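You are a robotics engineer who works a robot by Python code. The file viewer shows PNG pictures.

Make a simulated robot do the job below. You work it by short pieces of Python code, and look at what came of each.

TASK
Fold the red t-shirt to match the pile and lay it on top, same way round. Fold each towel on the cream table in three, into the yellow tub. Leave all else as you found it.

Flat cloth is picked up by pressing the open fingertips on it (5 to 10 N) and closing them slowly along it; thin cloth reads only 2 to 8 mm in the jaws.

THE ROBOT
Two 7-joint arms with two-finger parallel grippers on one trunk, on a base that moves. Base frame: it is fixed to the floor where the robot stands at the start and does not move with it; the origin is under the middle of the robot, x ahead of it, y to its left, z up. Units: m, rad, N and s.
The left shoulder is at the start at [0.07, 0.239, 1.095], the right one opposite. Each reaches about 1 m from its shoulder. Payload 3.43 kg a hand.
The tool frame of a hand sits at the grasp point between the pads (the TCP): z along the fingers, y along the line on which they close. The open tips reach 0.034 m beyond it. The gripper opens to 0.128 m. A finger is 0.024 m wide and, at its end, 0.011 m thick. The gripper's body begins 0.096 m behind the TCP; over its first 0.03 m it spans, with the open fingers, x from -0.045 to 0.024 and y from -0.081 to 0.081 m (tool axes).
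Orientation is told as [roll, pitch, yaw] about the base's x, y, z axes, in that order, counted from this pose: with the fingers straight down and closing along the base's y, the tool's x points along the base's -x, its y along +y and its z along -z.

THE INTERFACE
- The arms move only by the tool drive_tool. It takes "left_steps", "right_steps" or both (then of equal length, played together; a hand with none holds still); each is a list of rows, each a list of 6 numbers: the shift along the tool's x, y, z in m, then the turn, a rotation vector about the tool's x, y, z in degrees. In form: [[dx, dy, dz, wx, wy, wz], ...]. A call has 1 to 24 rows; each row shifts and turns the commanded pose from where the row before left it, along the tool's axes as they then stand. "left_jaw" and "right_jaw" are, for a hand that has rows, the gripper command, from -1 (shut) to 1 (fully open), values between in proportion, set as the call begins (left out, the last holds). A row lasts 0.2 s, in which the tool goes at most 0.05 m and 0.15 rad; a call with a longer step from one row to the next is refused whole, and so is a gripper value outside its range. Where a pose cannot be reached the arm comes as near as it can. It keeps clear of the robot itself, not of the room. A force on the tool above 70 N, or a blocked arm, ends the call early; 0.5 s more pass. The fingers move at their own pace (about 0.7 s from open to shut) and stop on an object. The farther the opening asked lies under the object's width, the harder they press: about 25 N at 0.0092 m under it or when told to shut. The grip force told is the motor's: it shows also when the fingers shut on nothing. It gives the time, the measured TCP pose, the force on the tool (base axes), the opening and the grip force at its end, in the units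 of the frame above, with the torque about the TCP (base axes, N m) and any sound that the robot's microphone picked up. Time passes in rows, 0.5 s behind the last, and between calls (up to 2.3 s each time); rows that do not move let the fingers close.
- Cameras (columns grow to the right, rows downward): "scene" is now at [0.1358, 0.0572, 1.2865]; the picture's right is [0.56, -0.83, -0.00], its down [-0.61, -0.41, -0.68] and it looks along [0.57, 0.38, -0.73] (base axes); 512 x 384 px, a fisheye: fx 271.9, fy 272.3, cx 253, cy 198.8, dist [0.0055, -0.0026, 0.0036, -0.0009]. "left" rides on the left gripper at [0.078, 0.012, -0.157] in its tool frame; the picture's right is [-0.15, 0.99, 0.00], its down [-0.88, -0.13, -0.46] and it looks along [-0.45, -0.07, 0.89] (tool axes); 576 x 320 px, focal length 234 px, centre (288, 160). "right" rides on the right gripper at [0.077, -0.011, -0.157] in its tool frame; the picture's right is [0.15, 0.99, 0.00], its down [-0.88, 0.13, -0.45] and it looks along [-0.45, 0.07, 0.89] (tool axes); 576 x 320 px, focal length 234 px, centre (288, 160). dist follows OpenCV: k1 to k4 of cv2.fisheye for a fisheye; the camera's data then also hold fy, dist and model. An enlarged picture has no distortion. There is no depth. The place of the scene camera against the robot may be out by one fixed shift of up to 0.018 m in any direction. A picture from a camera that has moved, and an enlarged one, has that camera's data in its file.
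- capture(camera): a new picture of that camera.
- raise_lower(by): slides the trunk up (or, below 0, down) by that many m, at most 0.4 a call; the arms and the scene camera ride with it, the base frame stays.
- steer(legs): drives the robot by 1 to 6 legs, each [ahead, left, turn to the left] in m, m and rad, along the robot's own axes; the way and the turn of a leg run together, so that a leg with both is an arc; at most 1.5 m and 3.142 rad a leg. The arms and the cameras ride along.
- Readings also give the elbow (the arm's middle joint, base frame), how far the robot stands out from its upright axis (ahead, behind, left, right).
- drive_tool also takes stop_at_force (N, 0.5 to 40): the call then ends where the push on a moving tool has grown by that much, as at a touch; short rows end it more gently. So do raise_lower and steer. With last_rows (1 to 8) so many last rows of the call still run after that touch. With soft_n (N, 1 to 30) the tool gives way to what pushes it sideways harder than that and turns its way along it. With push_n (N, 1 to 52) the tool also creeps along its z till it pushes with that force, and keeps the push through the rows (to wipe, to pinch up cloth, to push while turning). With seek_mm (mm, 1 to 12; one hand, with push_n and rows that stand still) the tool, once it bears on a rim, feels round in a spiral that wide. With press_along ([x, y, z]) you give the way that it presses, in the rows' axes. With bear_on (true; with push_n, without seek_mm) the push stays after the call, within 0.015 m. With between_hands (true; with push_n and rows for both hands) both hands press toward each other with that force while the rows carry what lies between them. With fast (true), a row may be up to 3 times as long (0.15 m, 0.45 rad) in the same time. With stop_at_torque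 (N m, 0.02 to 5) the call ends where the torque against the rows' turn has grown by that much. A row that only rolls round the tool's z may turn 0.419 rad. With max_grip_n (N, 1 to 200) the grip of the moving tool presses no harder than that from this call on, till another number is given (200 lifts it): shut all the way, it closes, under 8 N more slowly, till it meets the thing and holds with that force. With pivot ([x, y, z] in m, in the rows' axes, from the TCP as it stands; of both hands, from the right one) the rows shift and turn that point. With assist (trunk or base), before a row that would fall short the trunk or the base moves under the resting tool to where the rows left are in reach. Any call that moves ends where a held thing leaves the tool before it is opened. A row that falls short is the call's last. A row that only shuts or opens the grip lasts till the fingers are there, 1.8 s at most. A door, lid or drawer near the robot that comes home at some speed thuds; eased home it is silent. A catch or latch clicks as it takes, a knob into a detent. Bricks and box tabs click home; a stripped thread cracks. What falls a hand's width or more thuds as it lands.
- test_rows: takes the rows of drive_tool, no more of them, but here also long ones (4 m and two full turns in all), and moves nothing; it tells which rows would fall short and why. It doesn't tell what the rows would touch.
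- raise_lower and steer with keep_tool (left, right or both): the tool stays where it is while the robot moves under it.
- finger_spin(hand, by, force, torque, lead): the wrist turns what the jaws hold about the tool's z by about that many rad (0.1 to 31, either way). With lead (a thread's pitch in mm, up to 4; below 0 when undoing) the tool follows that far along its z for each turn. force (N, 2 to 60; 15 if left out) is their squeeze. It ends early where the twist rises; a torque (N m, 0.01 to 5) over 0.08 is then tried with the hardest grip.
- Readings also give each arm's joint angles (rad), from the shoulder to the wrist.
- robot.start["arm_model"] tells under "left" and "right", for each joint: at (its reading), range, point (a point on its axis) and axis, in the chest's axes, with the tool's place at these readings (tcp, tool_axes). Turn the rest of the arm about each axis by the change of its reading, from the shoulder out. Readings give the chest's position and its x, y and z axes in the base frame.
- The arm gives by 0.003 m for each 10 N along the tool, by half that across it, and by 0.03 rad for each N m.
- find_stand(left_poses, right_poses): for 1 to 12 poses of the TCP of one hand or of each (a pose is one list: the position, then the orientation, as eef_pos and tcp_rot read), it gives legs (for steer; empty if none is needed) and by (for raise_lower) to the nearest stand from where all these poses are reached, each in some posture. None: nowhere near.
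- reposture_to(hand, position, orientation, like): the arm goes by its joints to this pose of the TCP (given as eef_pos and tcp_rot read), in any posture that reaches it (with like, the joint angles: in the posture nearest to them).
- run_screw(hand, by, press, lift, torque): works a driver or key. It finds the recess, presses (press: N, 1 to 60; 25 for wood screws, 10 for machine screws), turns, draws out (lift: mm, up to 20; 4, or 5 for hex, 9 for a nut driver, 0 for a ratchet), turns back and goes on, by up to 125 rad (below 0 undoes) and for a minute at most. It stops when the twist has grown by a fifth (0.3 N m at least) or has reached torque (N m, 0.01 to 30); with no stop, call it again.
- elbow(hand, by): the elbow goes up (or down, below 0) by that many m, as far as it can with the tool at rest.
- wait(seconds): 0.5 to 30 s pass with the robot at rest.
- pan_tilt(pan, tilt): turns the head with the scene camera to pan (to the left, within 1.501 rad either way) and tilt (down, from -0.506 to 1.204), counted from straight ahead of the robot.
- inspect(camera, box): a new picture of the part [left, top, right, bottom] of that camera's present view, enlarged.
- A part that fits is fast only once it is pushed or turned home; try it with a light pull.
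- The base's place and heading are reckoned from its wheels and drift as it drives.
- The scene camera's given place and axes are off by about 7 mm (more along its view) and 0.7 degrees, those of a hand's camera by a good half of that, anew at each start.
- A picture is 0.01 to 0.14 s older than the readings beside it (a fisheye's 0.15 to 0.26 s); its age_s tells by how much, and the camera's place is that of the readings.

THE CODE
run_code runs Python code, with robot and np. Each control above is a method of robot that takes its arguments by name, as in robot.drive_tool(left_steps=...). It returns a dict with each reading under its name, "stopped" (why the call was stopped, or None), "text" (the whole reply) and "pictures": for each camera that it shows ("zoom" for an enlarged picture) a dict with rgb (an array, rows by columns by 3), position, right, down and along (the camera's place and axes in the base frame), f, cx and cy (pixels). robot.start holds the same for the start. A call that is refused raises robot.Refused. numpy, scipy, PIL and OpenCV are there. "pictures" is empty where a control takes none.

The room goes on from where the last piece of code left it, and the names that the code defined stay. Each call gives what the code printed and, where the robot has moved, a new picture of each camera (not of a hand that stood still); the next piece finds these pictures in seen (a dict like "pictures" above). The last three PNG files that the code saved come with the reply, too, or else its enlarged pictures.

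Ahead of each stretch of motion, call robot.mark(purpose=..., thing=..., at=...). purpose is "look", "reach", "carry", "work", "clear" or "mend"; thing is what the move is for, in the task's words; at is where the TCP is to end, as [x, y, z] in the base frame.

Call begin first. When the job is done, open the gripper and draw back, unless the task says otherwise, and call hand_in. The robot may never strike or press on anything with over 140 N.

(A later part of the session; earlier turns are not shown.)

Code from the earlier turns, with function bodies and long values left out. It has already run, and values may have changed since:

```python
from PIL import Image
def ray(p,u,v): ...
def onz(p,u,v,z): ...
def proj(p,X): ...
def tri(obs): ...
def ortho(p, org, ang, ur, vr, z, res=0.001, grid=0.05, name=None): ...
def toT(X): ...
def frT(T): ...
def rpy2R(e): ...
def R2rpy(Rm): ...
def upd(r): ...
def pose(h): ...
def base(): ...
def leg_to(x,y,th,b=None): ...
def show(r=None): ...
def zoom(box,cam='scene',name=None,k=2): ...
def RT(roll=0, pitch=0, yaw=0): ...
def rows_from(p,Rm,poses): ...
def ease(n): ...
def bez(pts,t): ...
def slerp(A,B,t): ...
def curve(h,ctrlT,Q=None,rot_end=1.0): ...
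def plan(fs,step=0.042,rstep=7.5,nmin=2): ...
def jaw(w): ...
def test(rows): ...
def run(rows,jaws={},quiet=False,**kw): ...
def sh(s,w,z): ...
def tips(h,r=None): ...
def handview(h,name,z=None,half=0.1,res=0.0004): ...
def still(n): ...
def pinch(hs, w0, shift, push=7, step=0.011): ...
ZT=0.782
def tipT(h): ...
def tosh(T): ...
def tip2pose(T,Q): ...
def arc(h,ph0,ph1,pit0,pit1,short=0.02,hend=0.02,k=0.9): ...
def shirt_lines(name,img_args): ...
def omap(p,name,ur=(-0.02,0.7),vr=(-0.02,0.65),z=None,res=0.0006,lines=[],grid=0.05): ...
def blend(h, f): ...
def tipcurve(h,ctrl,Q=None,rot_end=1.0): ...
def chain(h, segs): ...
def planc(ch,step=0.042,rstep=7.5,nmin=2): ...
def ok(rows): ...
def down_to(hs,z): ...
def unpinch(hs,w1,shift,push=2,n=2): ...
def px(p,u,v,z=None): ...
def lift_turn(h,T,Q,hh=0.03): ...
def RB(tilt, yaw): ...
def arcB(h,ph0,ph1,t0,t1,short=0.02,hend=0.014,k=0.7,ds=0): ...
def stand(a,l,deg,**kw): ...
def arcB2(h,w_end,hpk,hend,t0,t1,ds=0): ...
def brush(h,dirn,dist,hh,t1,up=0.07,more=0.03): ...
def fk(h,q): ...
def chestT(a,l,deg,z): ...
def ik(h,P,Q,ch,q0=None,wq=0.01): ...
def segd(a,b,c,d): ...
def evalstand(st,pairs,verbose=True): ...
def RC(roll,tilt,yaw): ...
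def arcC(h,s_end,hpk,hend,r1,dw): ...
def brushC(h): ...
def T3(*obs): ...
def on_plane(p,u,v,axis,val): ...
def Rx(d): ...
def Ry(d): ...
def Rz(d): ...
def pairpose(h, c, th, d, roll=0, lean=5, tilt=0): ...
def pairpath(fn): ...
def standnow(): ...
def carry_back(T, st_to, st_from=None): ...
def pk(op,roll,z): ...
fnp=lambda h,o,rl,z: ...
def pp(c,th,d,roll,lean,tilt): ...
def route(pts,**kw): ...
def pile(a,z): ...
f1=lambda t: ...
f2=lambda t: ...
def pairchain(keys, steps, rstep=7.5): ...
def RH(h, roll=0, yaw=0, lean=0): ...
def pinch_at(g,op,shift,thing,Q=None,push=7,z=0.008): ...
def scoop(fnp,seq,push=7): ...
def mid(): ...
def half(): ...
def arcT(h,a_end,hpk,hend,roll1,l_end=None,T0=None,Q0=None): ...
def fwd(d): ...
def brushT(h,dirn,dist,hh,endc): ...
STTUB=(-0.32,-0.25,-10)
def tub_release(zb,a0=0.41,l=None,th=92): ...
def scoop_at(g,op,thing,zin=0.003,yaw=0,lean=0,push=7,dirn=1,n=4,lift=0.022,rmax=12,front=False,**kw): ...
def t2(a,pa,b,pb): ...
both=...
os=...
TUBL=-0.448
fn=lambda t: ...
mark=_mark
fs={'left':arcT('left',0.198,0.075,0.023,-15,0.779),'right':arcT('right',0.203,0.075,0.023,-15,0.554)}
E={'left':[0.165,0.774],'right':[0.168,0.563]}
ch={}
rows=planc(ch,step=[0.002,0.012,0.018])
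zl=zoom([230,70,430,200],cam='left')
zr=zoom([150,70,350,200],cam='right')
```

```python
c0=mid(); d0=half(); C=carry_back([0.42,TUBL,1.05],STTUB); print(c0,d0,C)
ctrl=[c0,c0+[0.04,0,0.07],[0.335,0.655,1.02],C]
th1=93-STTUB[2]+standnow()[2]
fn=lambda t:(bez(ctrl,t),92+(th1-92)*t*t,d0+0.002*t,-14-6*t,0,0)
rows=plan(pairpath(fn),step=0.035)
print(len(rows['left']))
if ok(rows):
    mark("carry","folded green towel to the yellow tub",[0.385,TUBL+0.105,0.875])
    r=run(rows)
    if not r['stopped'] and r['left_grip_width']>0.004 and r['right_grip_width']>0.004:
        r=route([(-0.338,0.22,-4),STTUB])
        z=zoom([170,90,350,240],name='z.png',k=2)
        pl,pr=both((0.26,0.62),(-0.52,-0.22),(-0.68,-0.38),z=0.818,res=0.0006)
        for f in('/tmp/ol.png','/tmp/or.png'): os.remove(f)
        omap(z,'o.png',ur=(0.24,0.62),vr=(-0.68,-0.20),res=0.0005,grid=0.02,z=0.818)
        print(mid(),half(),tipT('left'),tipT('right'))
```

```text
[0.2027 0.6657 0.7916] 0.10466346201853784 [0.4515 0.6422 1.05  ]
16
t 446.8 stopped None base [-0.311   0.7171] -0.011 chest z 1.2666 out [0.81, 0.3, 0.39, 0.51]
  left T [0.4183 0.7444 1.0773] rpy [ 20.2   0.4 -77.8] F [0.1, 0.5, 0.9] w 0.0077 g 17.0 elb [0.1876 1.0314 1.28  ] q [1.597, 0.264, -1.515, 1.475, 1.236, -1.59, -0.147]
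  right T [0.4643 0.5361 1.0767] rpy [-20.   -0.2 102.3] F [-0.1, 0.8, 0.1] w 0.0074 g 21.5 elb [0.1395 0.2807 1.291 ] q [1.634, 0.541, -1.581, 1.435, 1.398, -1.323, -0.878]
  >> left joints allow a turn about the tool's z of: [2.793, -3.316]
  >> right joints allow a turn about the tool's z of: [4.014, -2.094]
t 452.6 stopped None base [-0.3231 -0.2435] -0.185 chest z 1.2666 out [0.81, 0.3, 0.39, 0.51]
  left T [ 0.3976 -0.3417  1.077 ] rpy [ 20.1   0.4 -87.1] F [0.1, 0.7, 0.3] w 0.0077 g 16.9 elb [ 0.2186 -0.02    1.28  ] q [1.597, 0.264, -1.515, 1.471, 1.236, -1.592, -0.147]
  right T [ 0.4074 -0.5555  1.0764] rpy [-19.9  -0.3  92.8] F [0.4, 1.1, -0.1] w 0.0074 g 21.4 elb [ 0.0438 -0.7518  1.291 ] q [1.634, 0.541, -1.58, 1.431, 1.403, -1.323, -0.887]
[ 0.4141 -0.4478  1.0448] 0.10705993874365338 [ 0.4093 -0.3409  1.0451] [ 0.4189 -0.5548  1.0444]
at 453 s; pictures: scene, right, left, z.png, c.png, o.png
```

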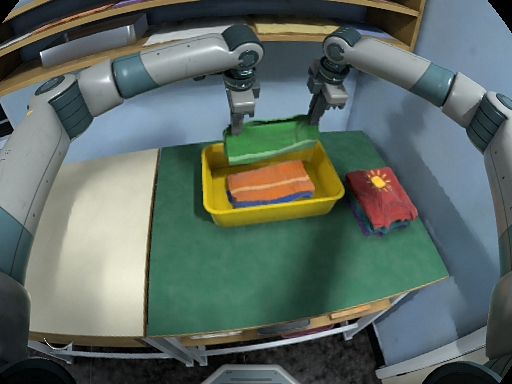

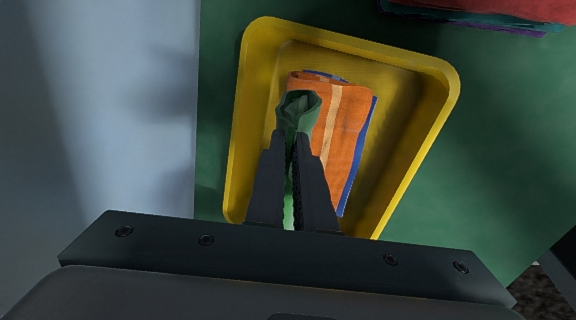

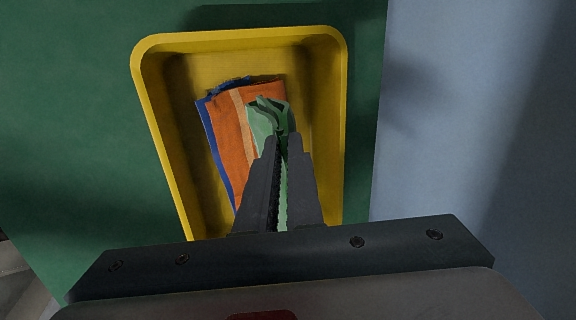

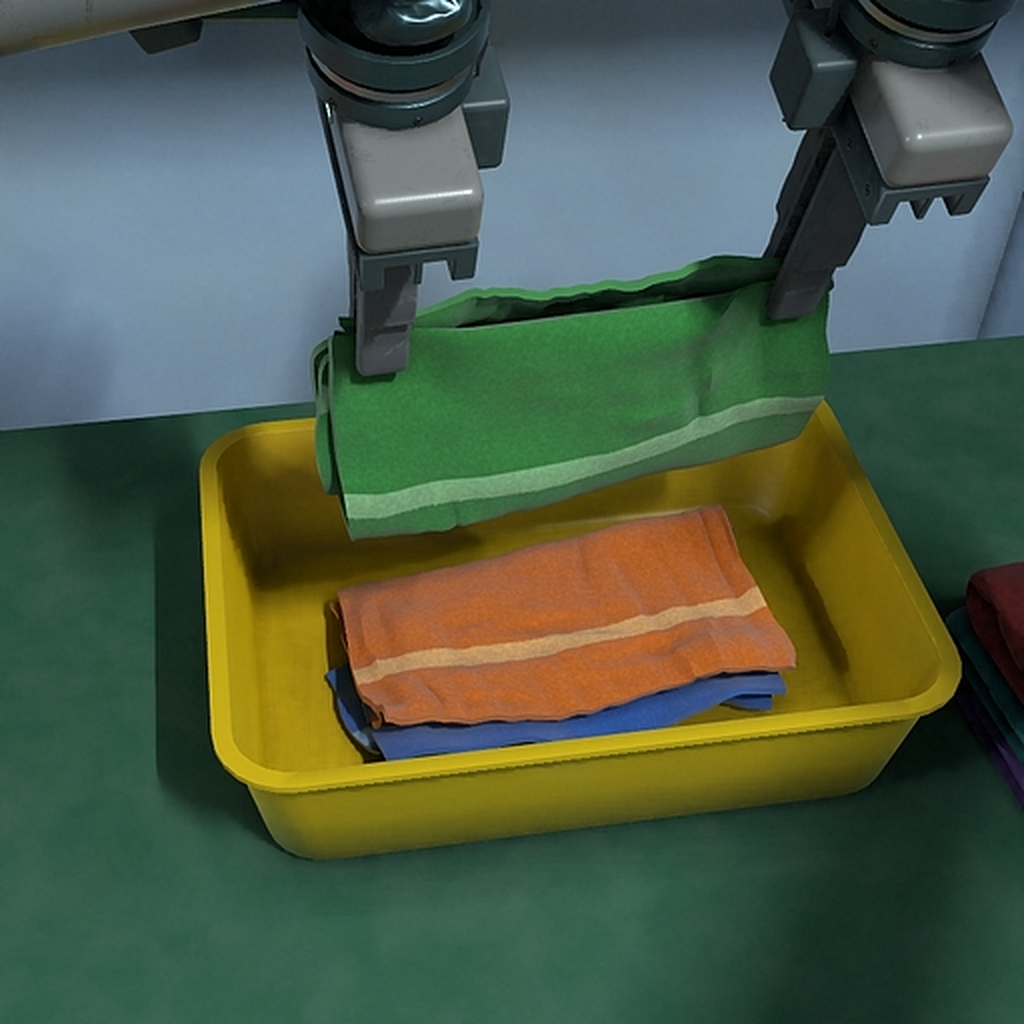

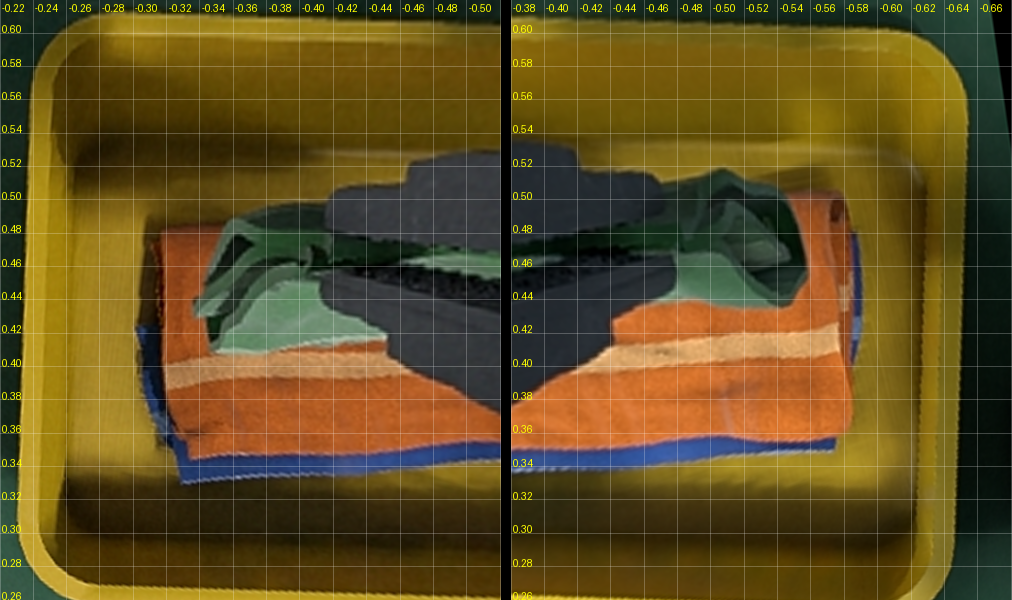

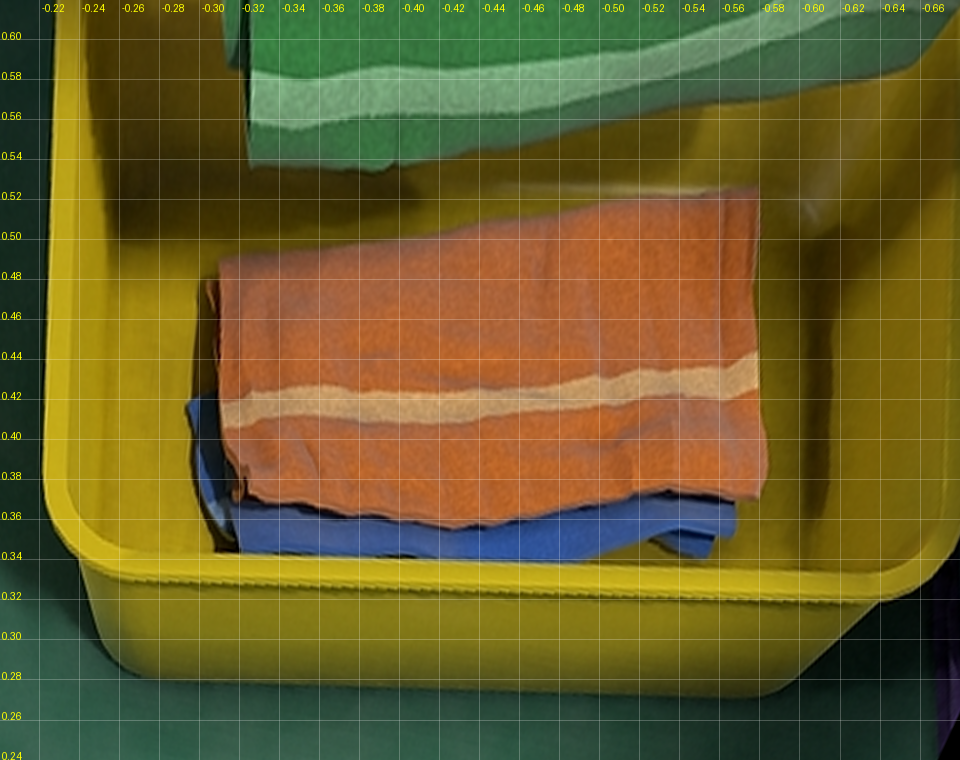

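```python
TUBL=-0.447
d0=half()
keys=[(mid(),92.6,d0,-20,0,0),
      ([[0.488,TUBL,1.04],[0.511,TUBL,0.975],[0.496,TUBL,0.930]],93.5,d0,-28,0,0),
      ([[0.461,TUBL,0.882],[0.395,TUBL,0.841]],93.5,d0,-15,0,0)]
rows=pairchain(keys,[0.028,0.02])
print(len(rows['left']))
if ok(rows):
    mark("carry","folded green towel into the yellow tub",[0.381,TUBL+d0,0.874])
    r=run(rows)
    z=zoom([185,120,355,240],name='z.png',k=2)
    pl,pr=both((0.26,0.58),(-0.50,-0.24),(-0.64,-0.38),z=0.83,res=0.0005)
    for f in('/tmp/ol.png','/tmp/or.png'): os.remove(f)
    zl=zoom([230,60,430,190],cam='left'); zr=zoom([150,60,350,190],cam='right')
    Image.fromarray(np.vstack([zl['rgb'],zr['rgb']])).resize((1152,1280),Image.LANCZOS).save('zz.png')
```

```text
17
t 456.7 stopped None base [-0.3231 -0.2435] -0.185 chest z 1.2661 out [0.8, 0.3, 0.38, 0.49]
  left T [ 0.3802 -0.3393  0.8737] rpy [ 15.    0.  -86.6] F [0.5, 0.0, 0.7] w 0.0077 g 16.9 elb [ 0.2059 -0.0262  1.162 ] q [1.325, 0.244, -1.616, 1.377, 1.087, -1.381, -0.131]
  right T [ 0.3933 -0.553   0.8736] rpy [-15.   -0.1  93.4] F [0.4, 0.6, 0.5] w 0.0074 g 21.5 elb [ 0.0502 -0.7328  1.187 ] q [1.375, 0.489, -1.676, 1.314, 1.281, -1.124, -0.906]
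  >> left joints allow a turn about the tool's z of: [2.967, -4.014]
  >> right joints allow a turn about the tool's z of: [4.887, -2.094]
at 457 s; pictures: scene, right, left, z.png, c.png, zz.png
```

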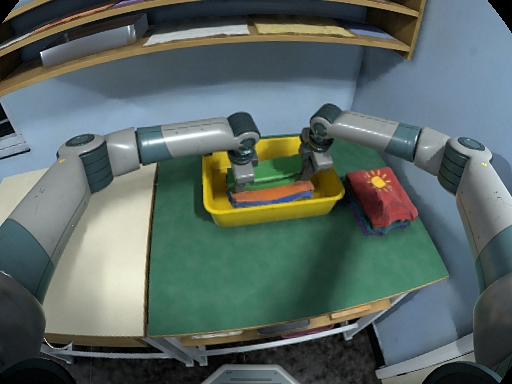

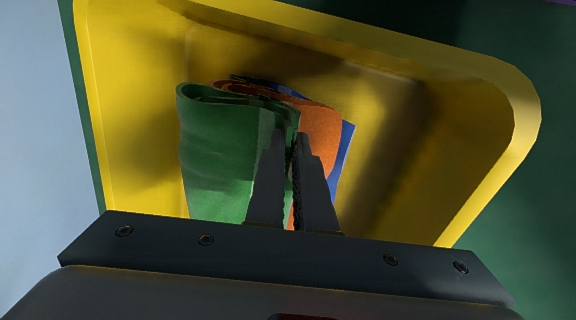

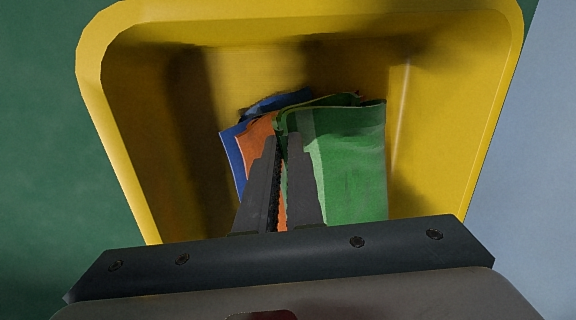

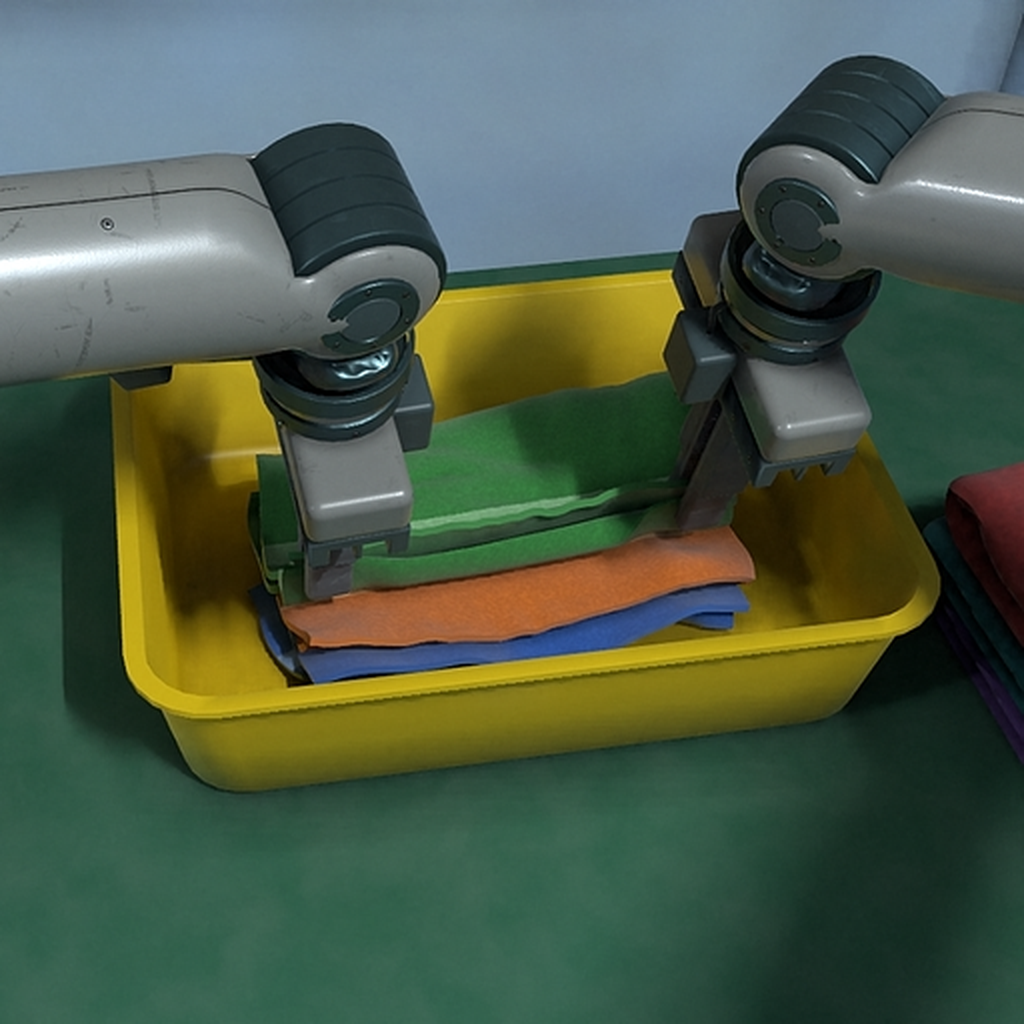

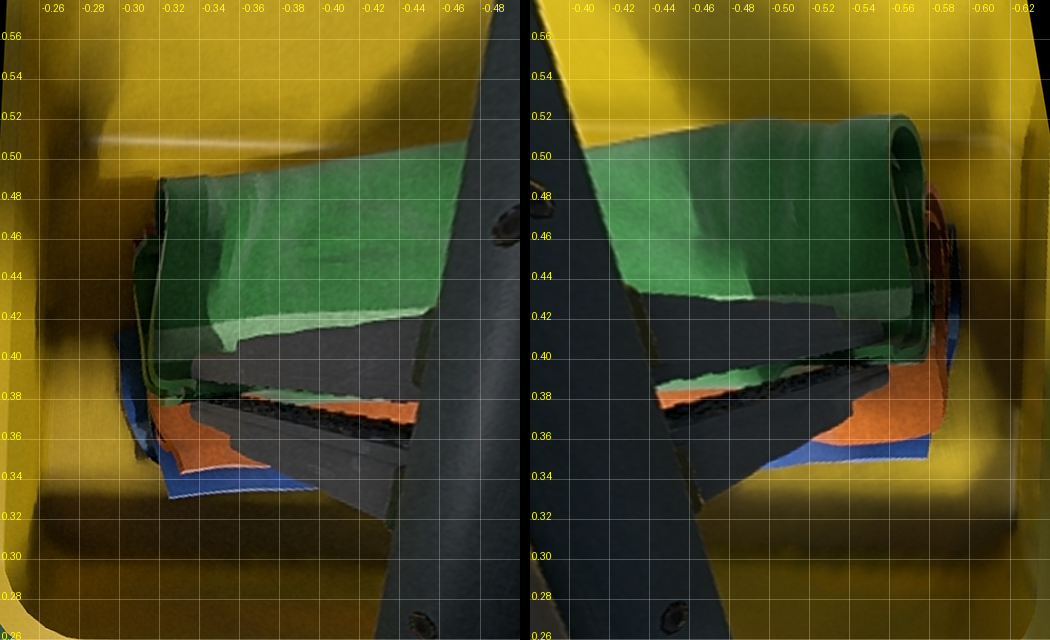

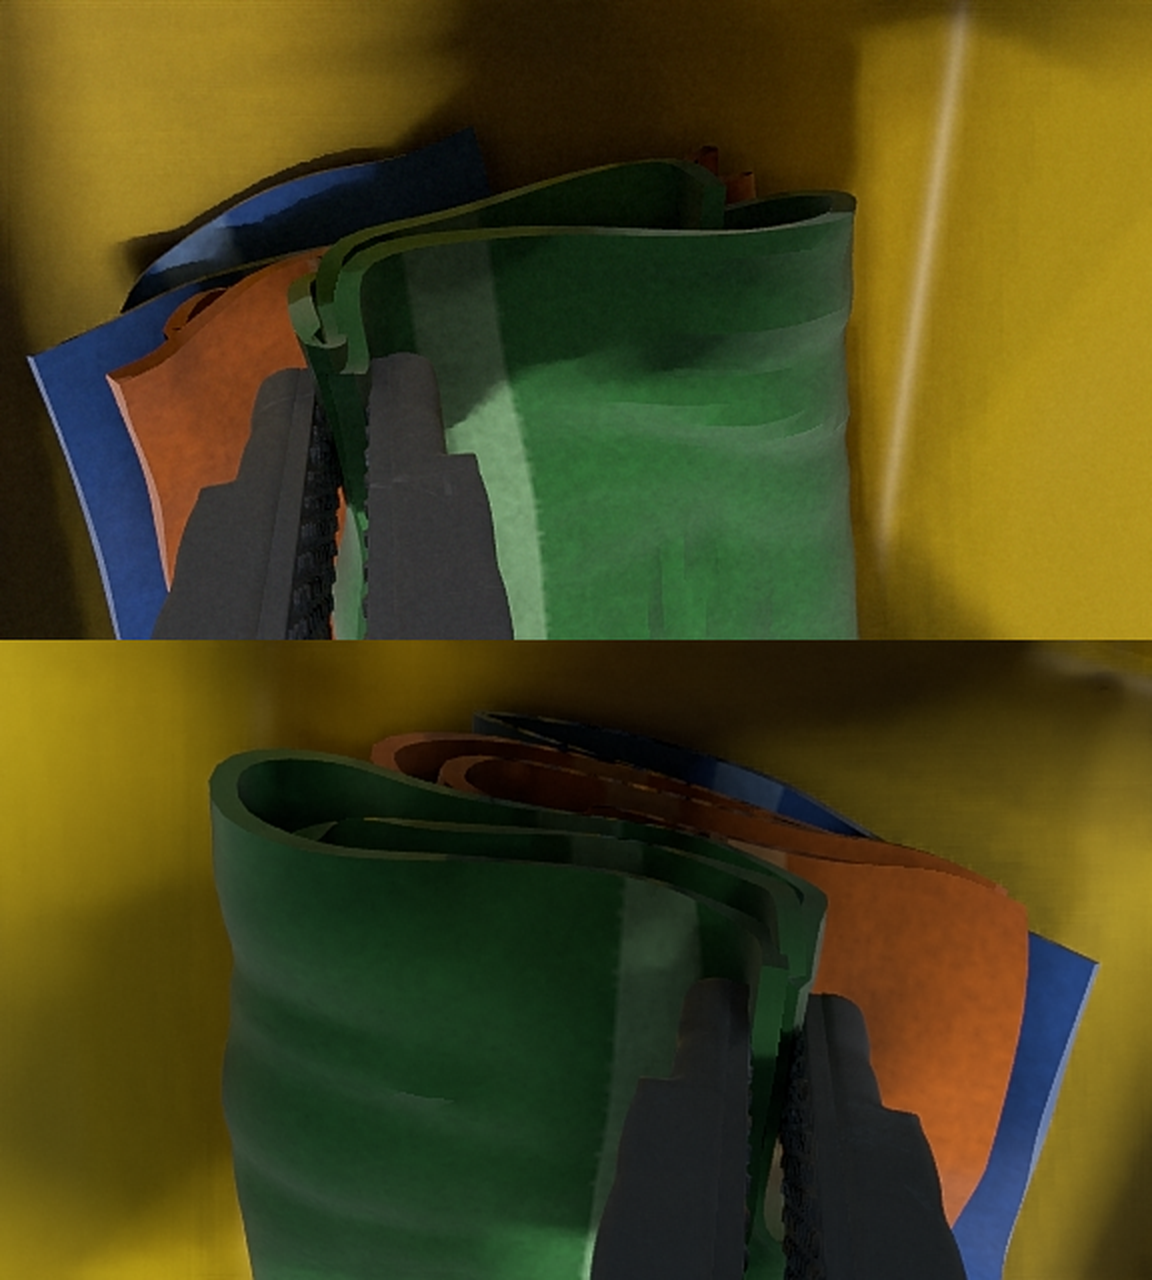

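```python
c0=mid(); d0=half(); th=93.5
keys=[(c0,th,d0,-15,0,0),(c0+[-0.004,0,0.001],th,d0,-11,0,0),(np.array([0.348,TUBL,0.841]),th,d0,0,0,0),([[0.340,TUBL,0.87],[0.349,TUBL,0.95]],th,d0+0.01,0,0,0)]
rows=pairchain(keys,[0.002,0.012,0.04])
print(len(rows['left']))
if ok(rows):
    mark("clear","green towel in the yellow tub",[0.345,TUBL+0.117,0.984])
    r=run(rows,{'left':0.032,'right':0.032})
    z=zoom([185,120,355,240],name='z.png',k=2)
    pl,pr=both((0.26,0.58),(-0.50,-0.24),(-0.64,-0.38),z=0.832,res=0.0005)
    for f in('/tmp/ol.png','/tmp/or.png'): os.remove(f)
    zl=zoom([240,40,440,170],cam='left'); zr=zoom([140,40,340,170],cam='right')
    Image.fromarray(np.vstack([zl['rgb'],zr['rgb']])).resize((1152,1280),Image.LANCZOS).save('zz.png')
```

```text
10
t 459.3 stopped None base [-0.3231 -0.2435] -0.185 chest z 1.2629 out [0.79, 0.3, 0.4, 0.49]
  left T [ 0.3413 -0.3303  0.9841] rpy [  0.2   0.  -86.6] F [0.0, 0.0, 0.1] w 0.0319 g 0.0 elb [ 0.2158 -0.0127  1.215 ] q [1.447, 0.279, -1.477, 1.414, 1.436, -1.607, -0.204]
  right T [ 0.3559 -0.564   0.984 ] rpy [-0.2  0.1 93.3] F [0.0, 0.2, -0.3] w 0.0325 g 0.0 elb [ 0.0588 -0.7326  1.252 ] q [1.548, 0.485, -1.639, 1.297, 1.566, -1.484, -1.0]
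  >> left joints allow a turn about the tool's z of: [2.793, -3.316]
  >> right joints allow a turn about the tool's z of: [4.014, -1.92]
at 459 s; pictures: scene, right, left, z.png, c.png, zz.png
```

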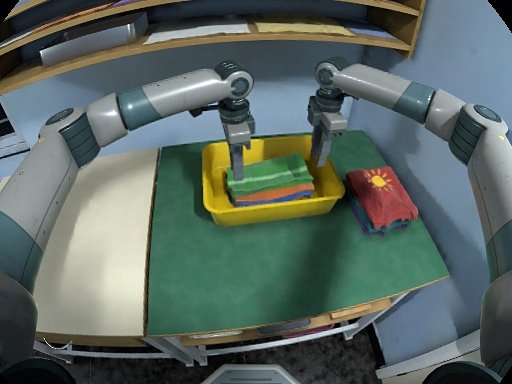

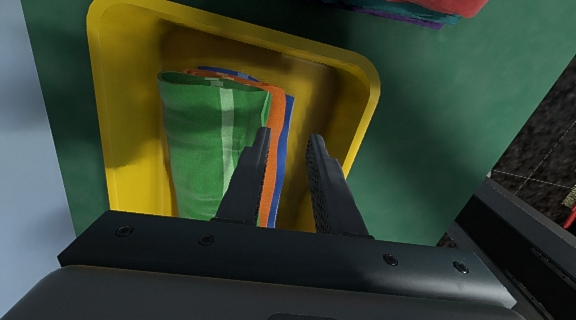

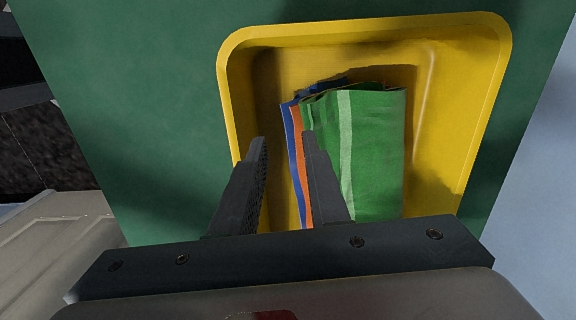

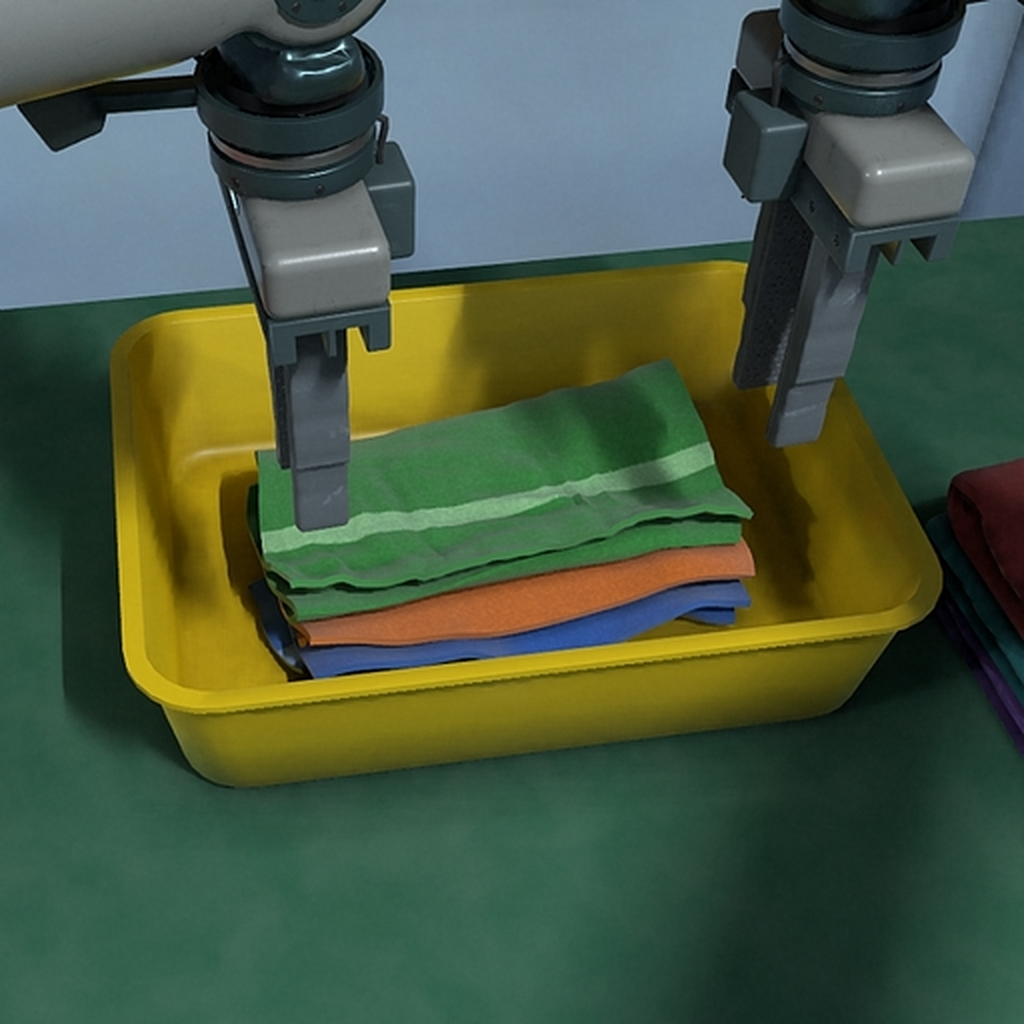

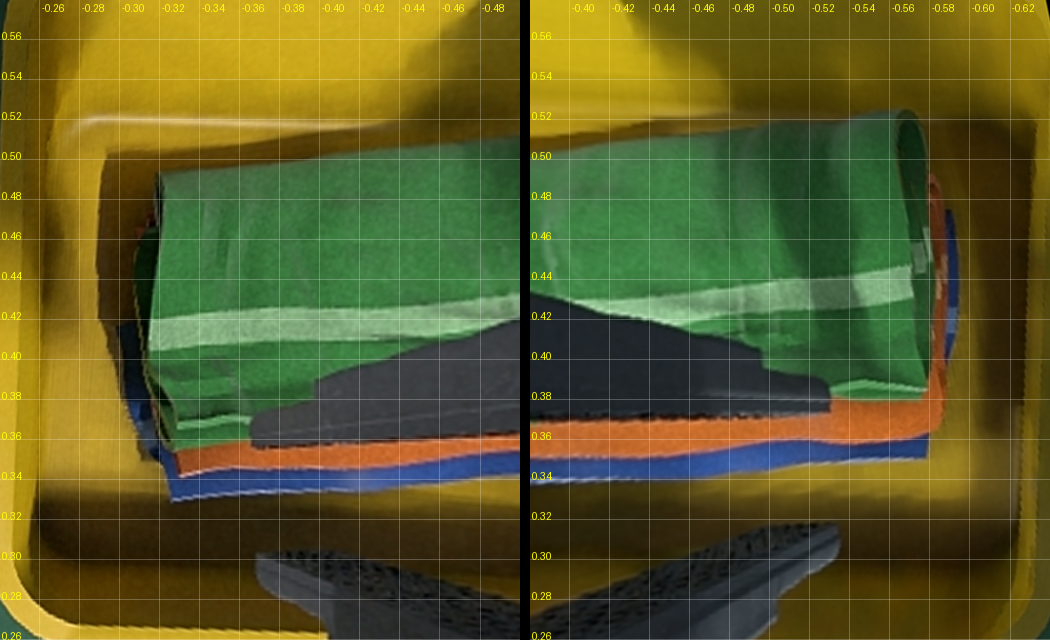

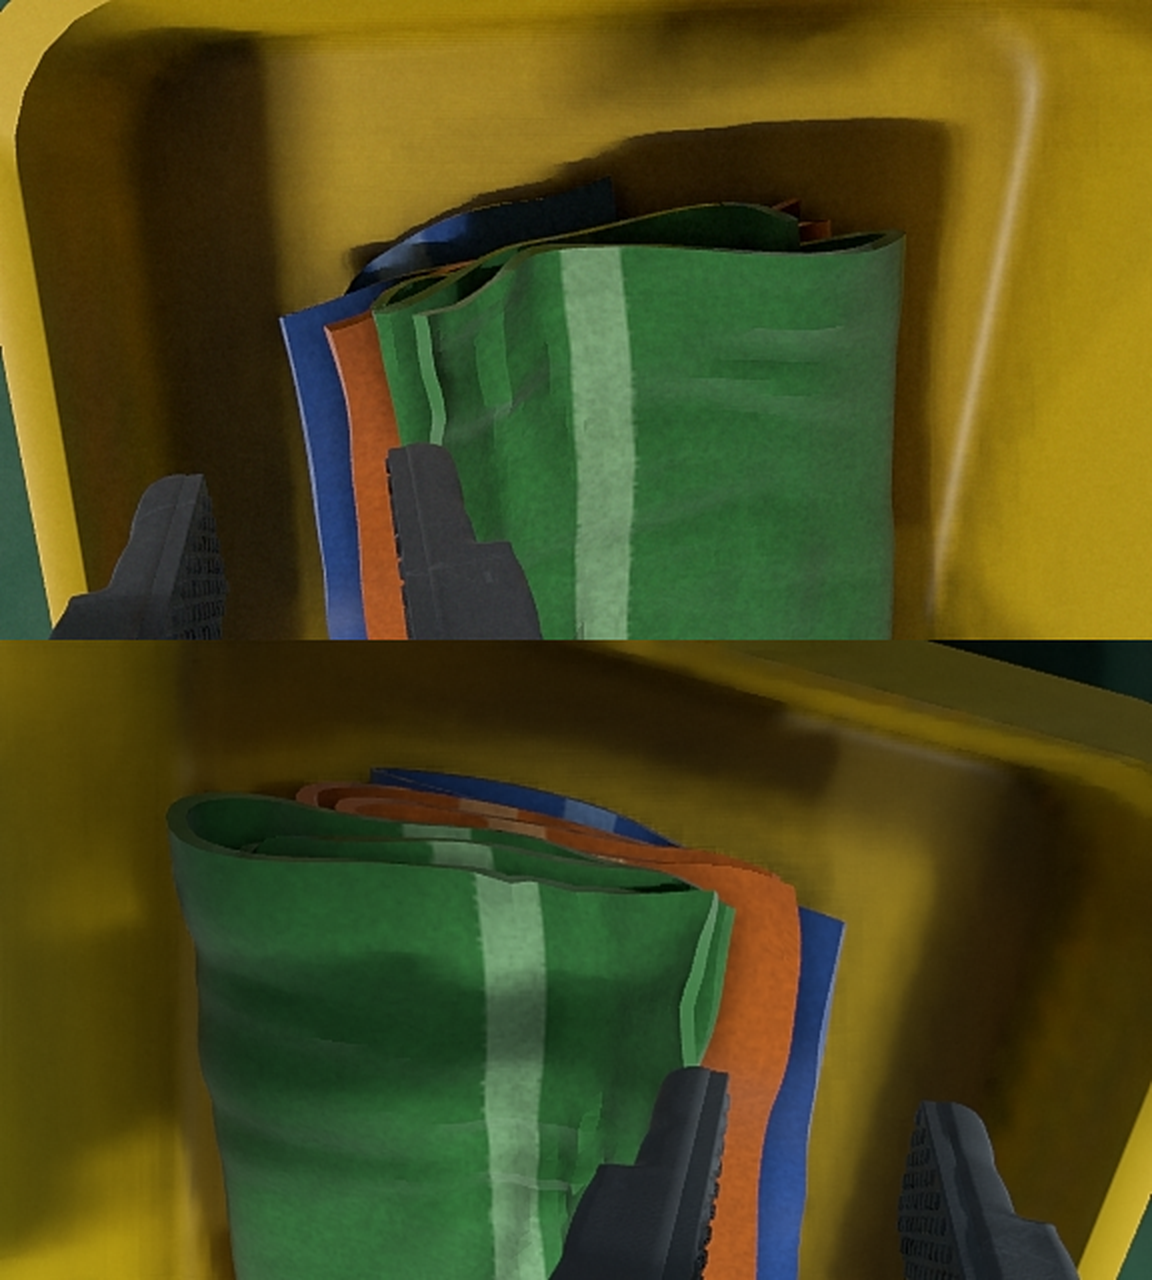

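```python
g={'left':[0.18,-0.20,0.99],'right':[0.17,-0.45,0.99]}
fs={h:tipcurve(h,[tipT(h)+[-0.03,0.01,0.035],g[h]]) for h in g}
rows=plan(fs,step=0.04)
if ok(rows):
    mark("clear","tub and pile (hands back)",[0.18,-0.20,1.024])
    r=run(rows,{'left':0.128,'right':0.128})
    p=robot.capture(camera='scene')['pictures']['scene']
    Image.fromarray(p['rgb']).resize((1024,768),Image.LANCZOS).save('s.png')
    z=zoom([195,125,350,235],name='z.png',k=2)
    z2=zoom([335,155,430,245],name='z2.png',k=2)
```

```text
t 462.5 stopped None base [-0.3231 -0.2435] -0.185 chest z 1.2681 out [0.6, 0.3, 0.54, 0.51]
  left T [ 0.1798 -0.2007  1.0255] rpy [  0.    0.1 -86.3] F [-0.4, -0.3, 0.3] w 0.1277 g 0.0 elb [0.1862 0.1358 1.227 ] q [1.443, 0.632, -1.426, 2.162, 1.52, -1.688, 0.194]
  right T [ 0.1696 -0.4501  1.0253] rpy [-0.1  0.1 93.4] F [-0.1, 0.4, 0.0] w 0.128 g 0.1 elb [ 0.037  -0.7621  1.276 ] q [1.595, 0.571, -1.614, 2.037, 1.569, -1.534, -0.346]
  >> left joints allow a turn about the tool's z of: [3.142, -2.793]
  >> right joints allow a turn about the tool's z of: [3.316, -2.618]
at 463 s; pictures: scene, right, left, s.png, z.png, z2.png
```

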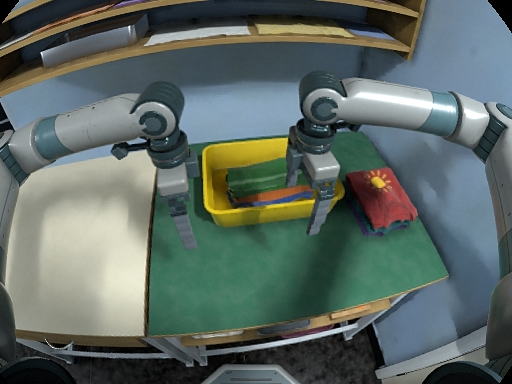

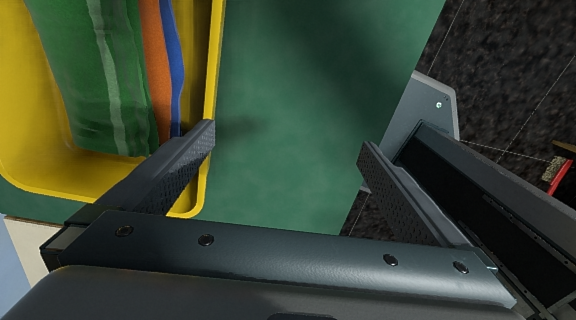

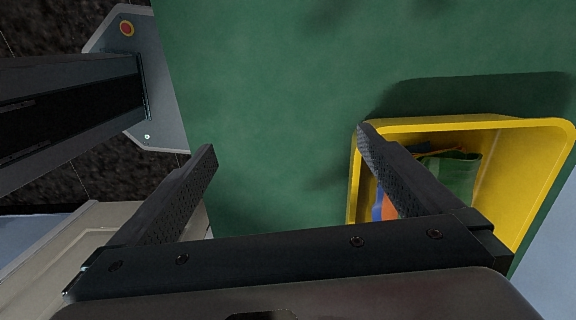

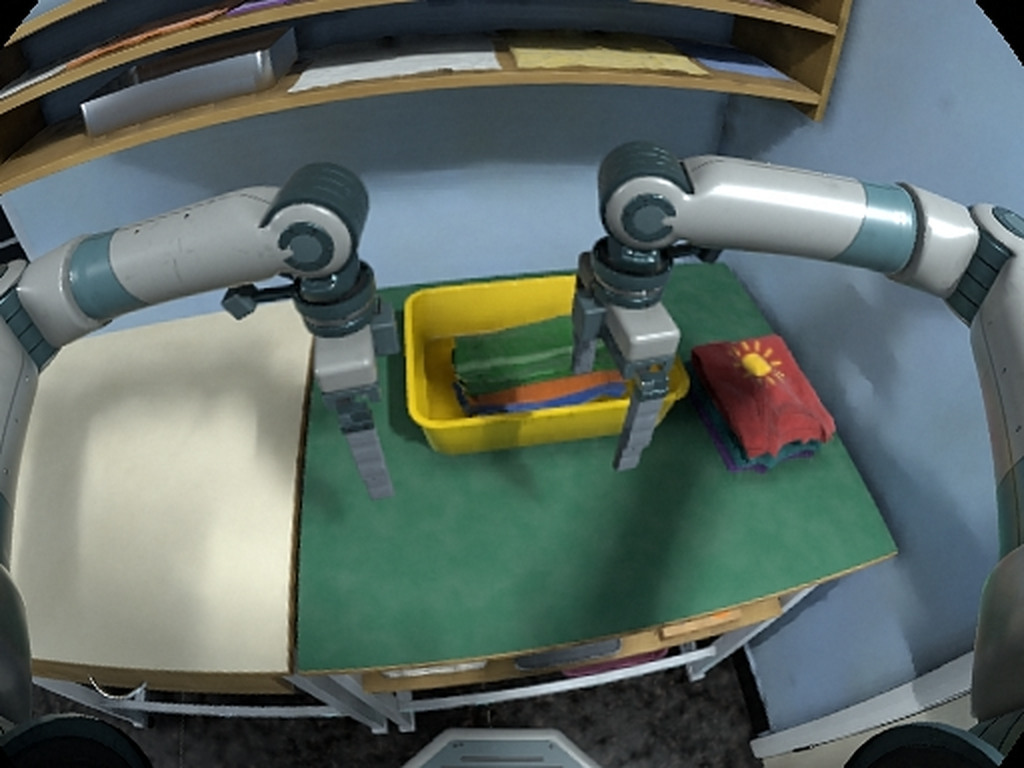

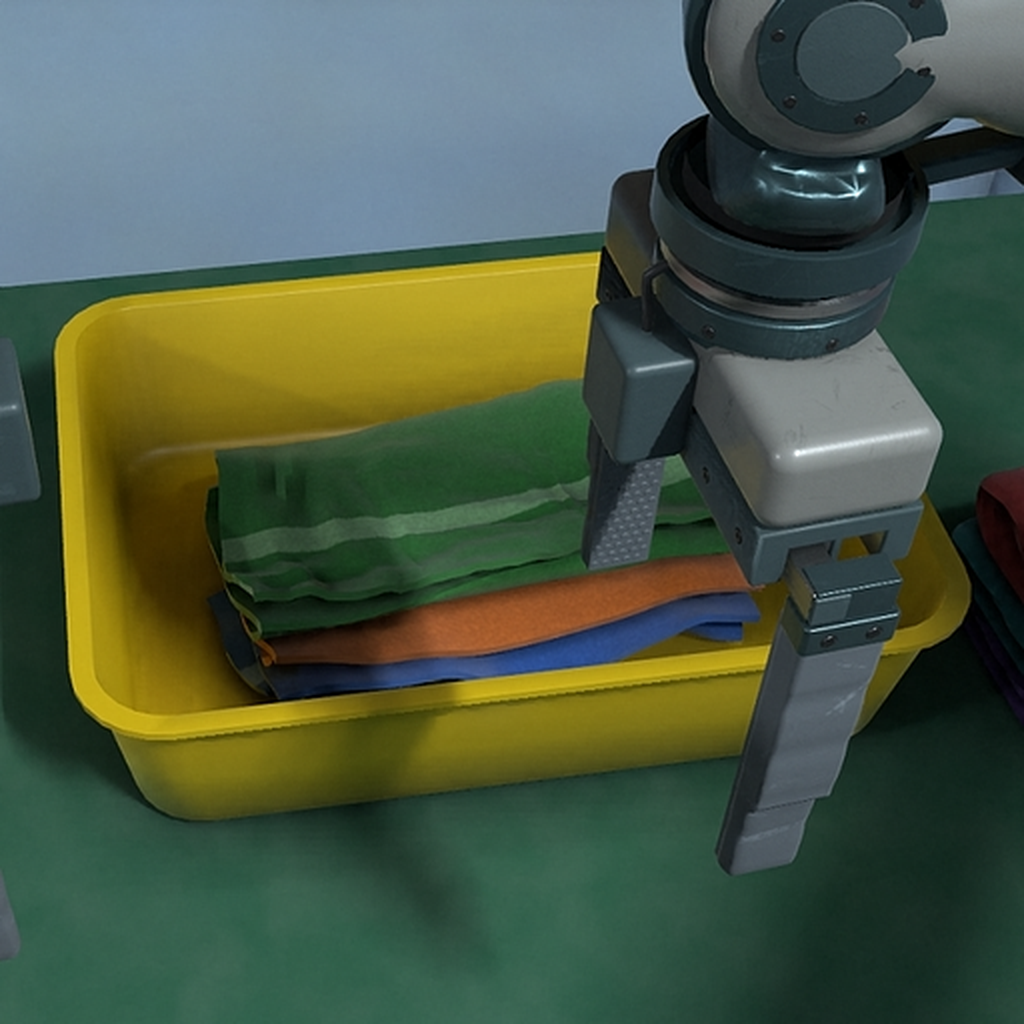

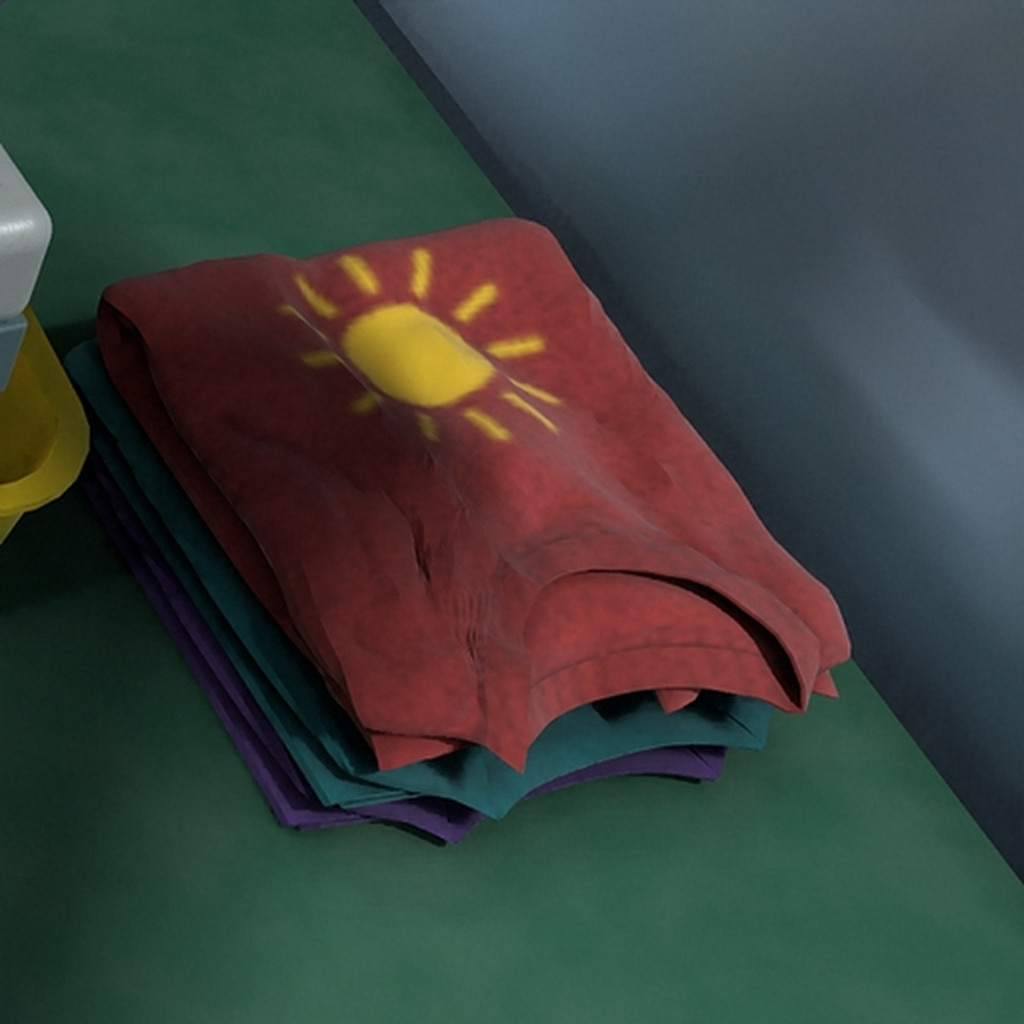

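Request:
hand_in()

```text
Handed in.
```

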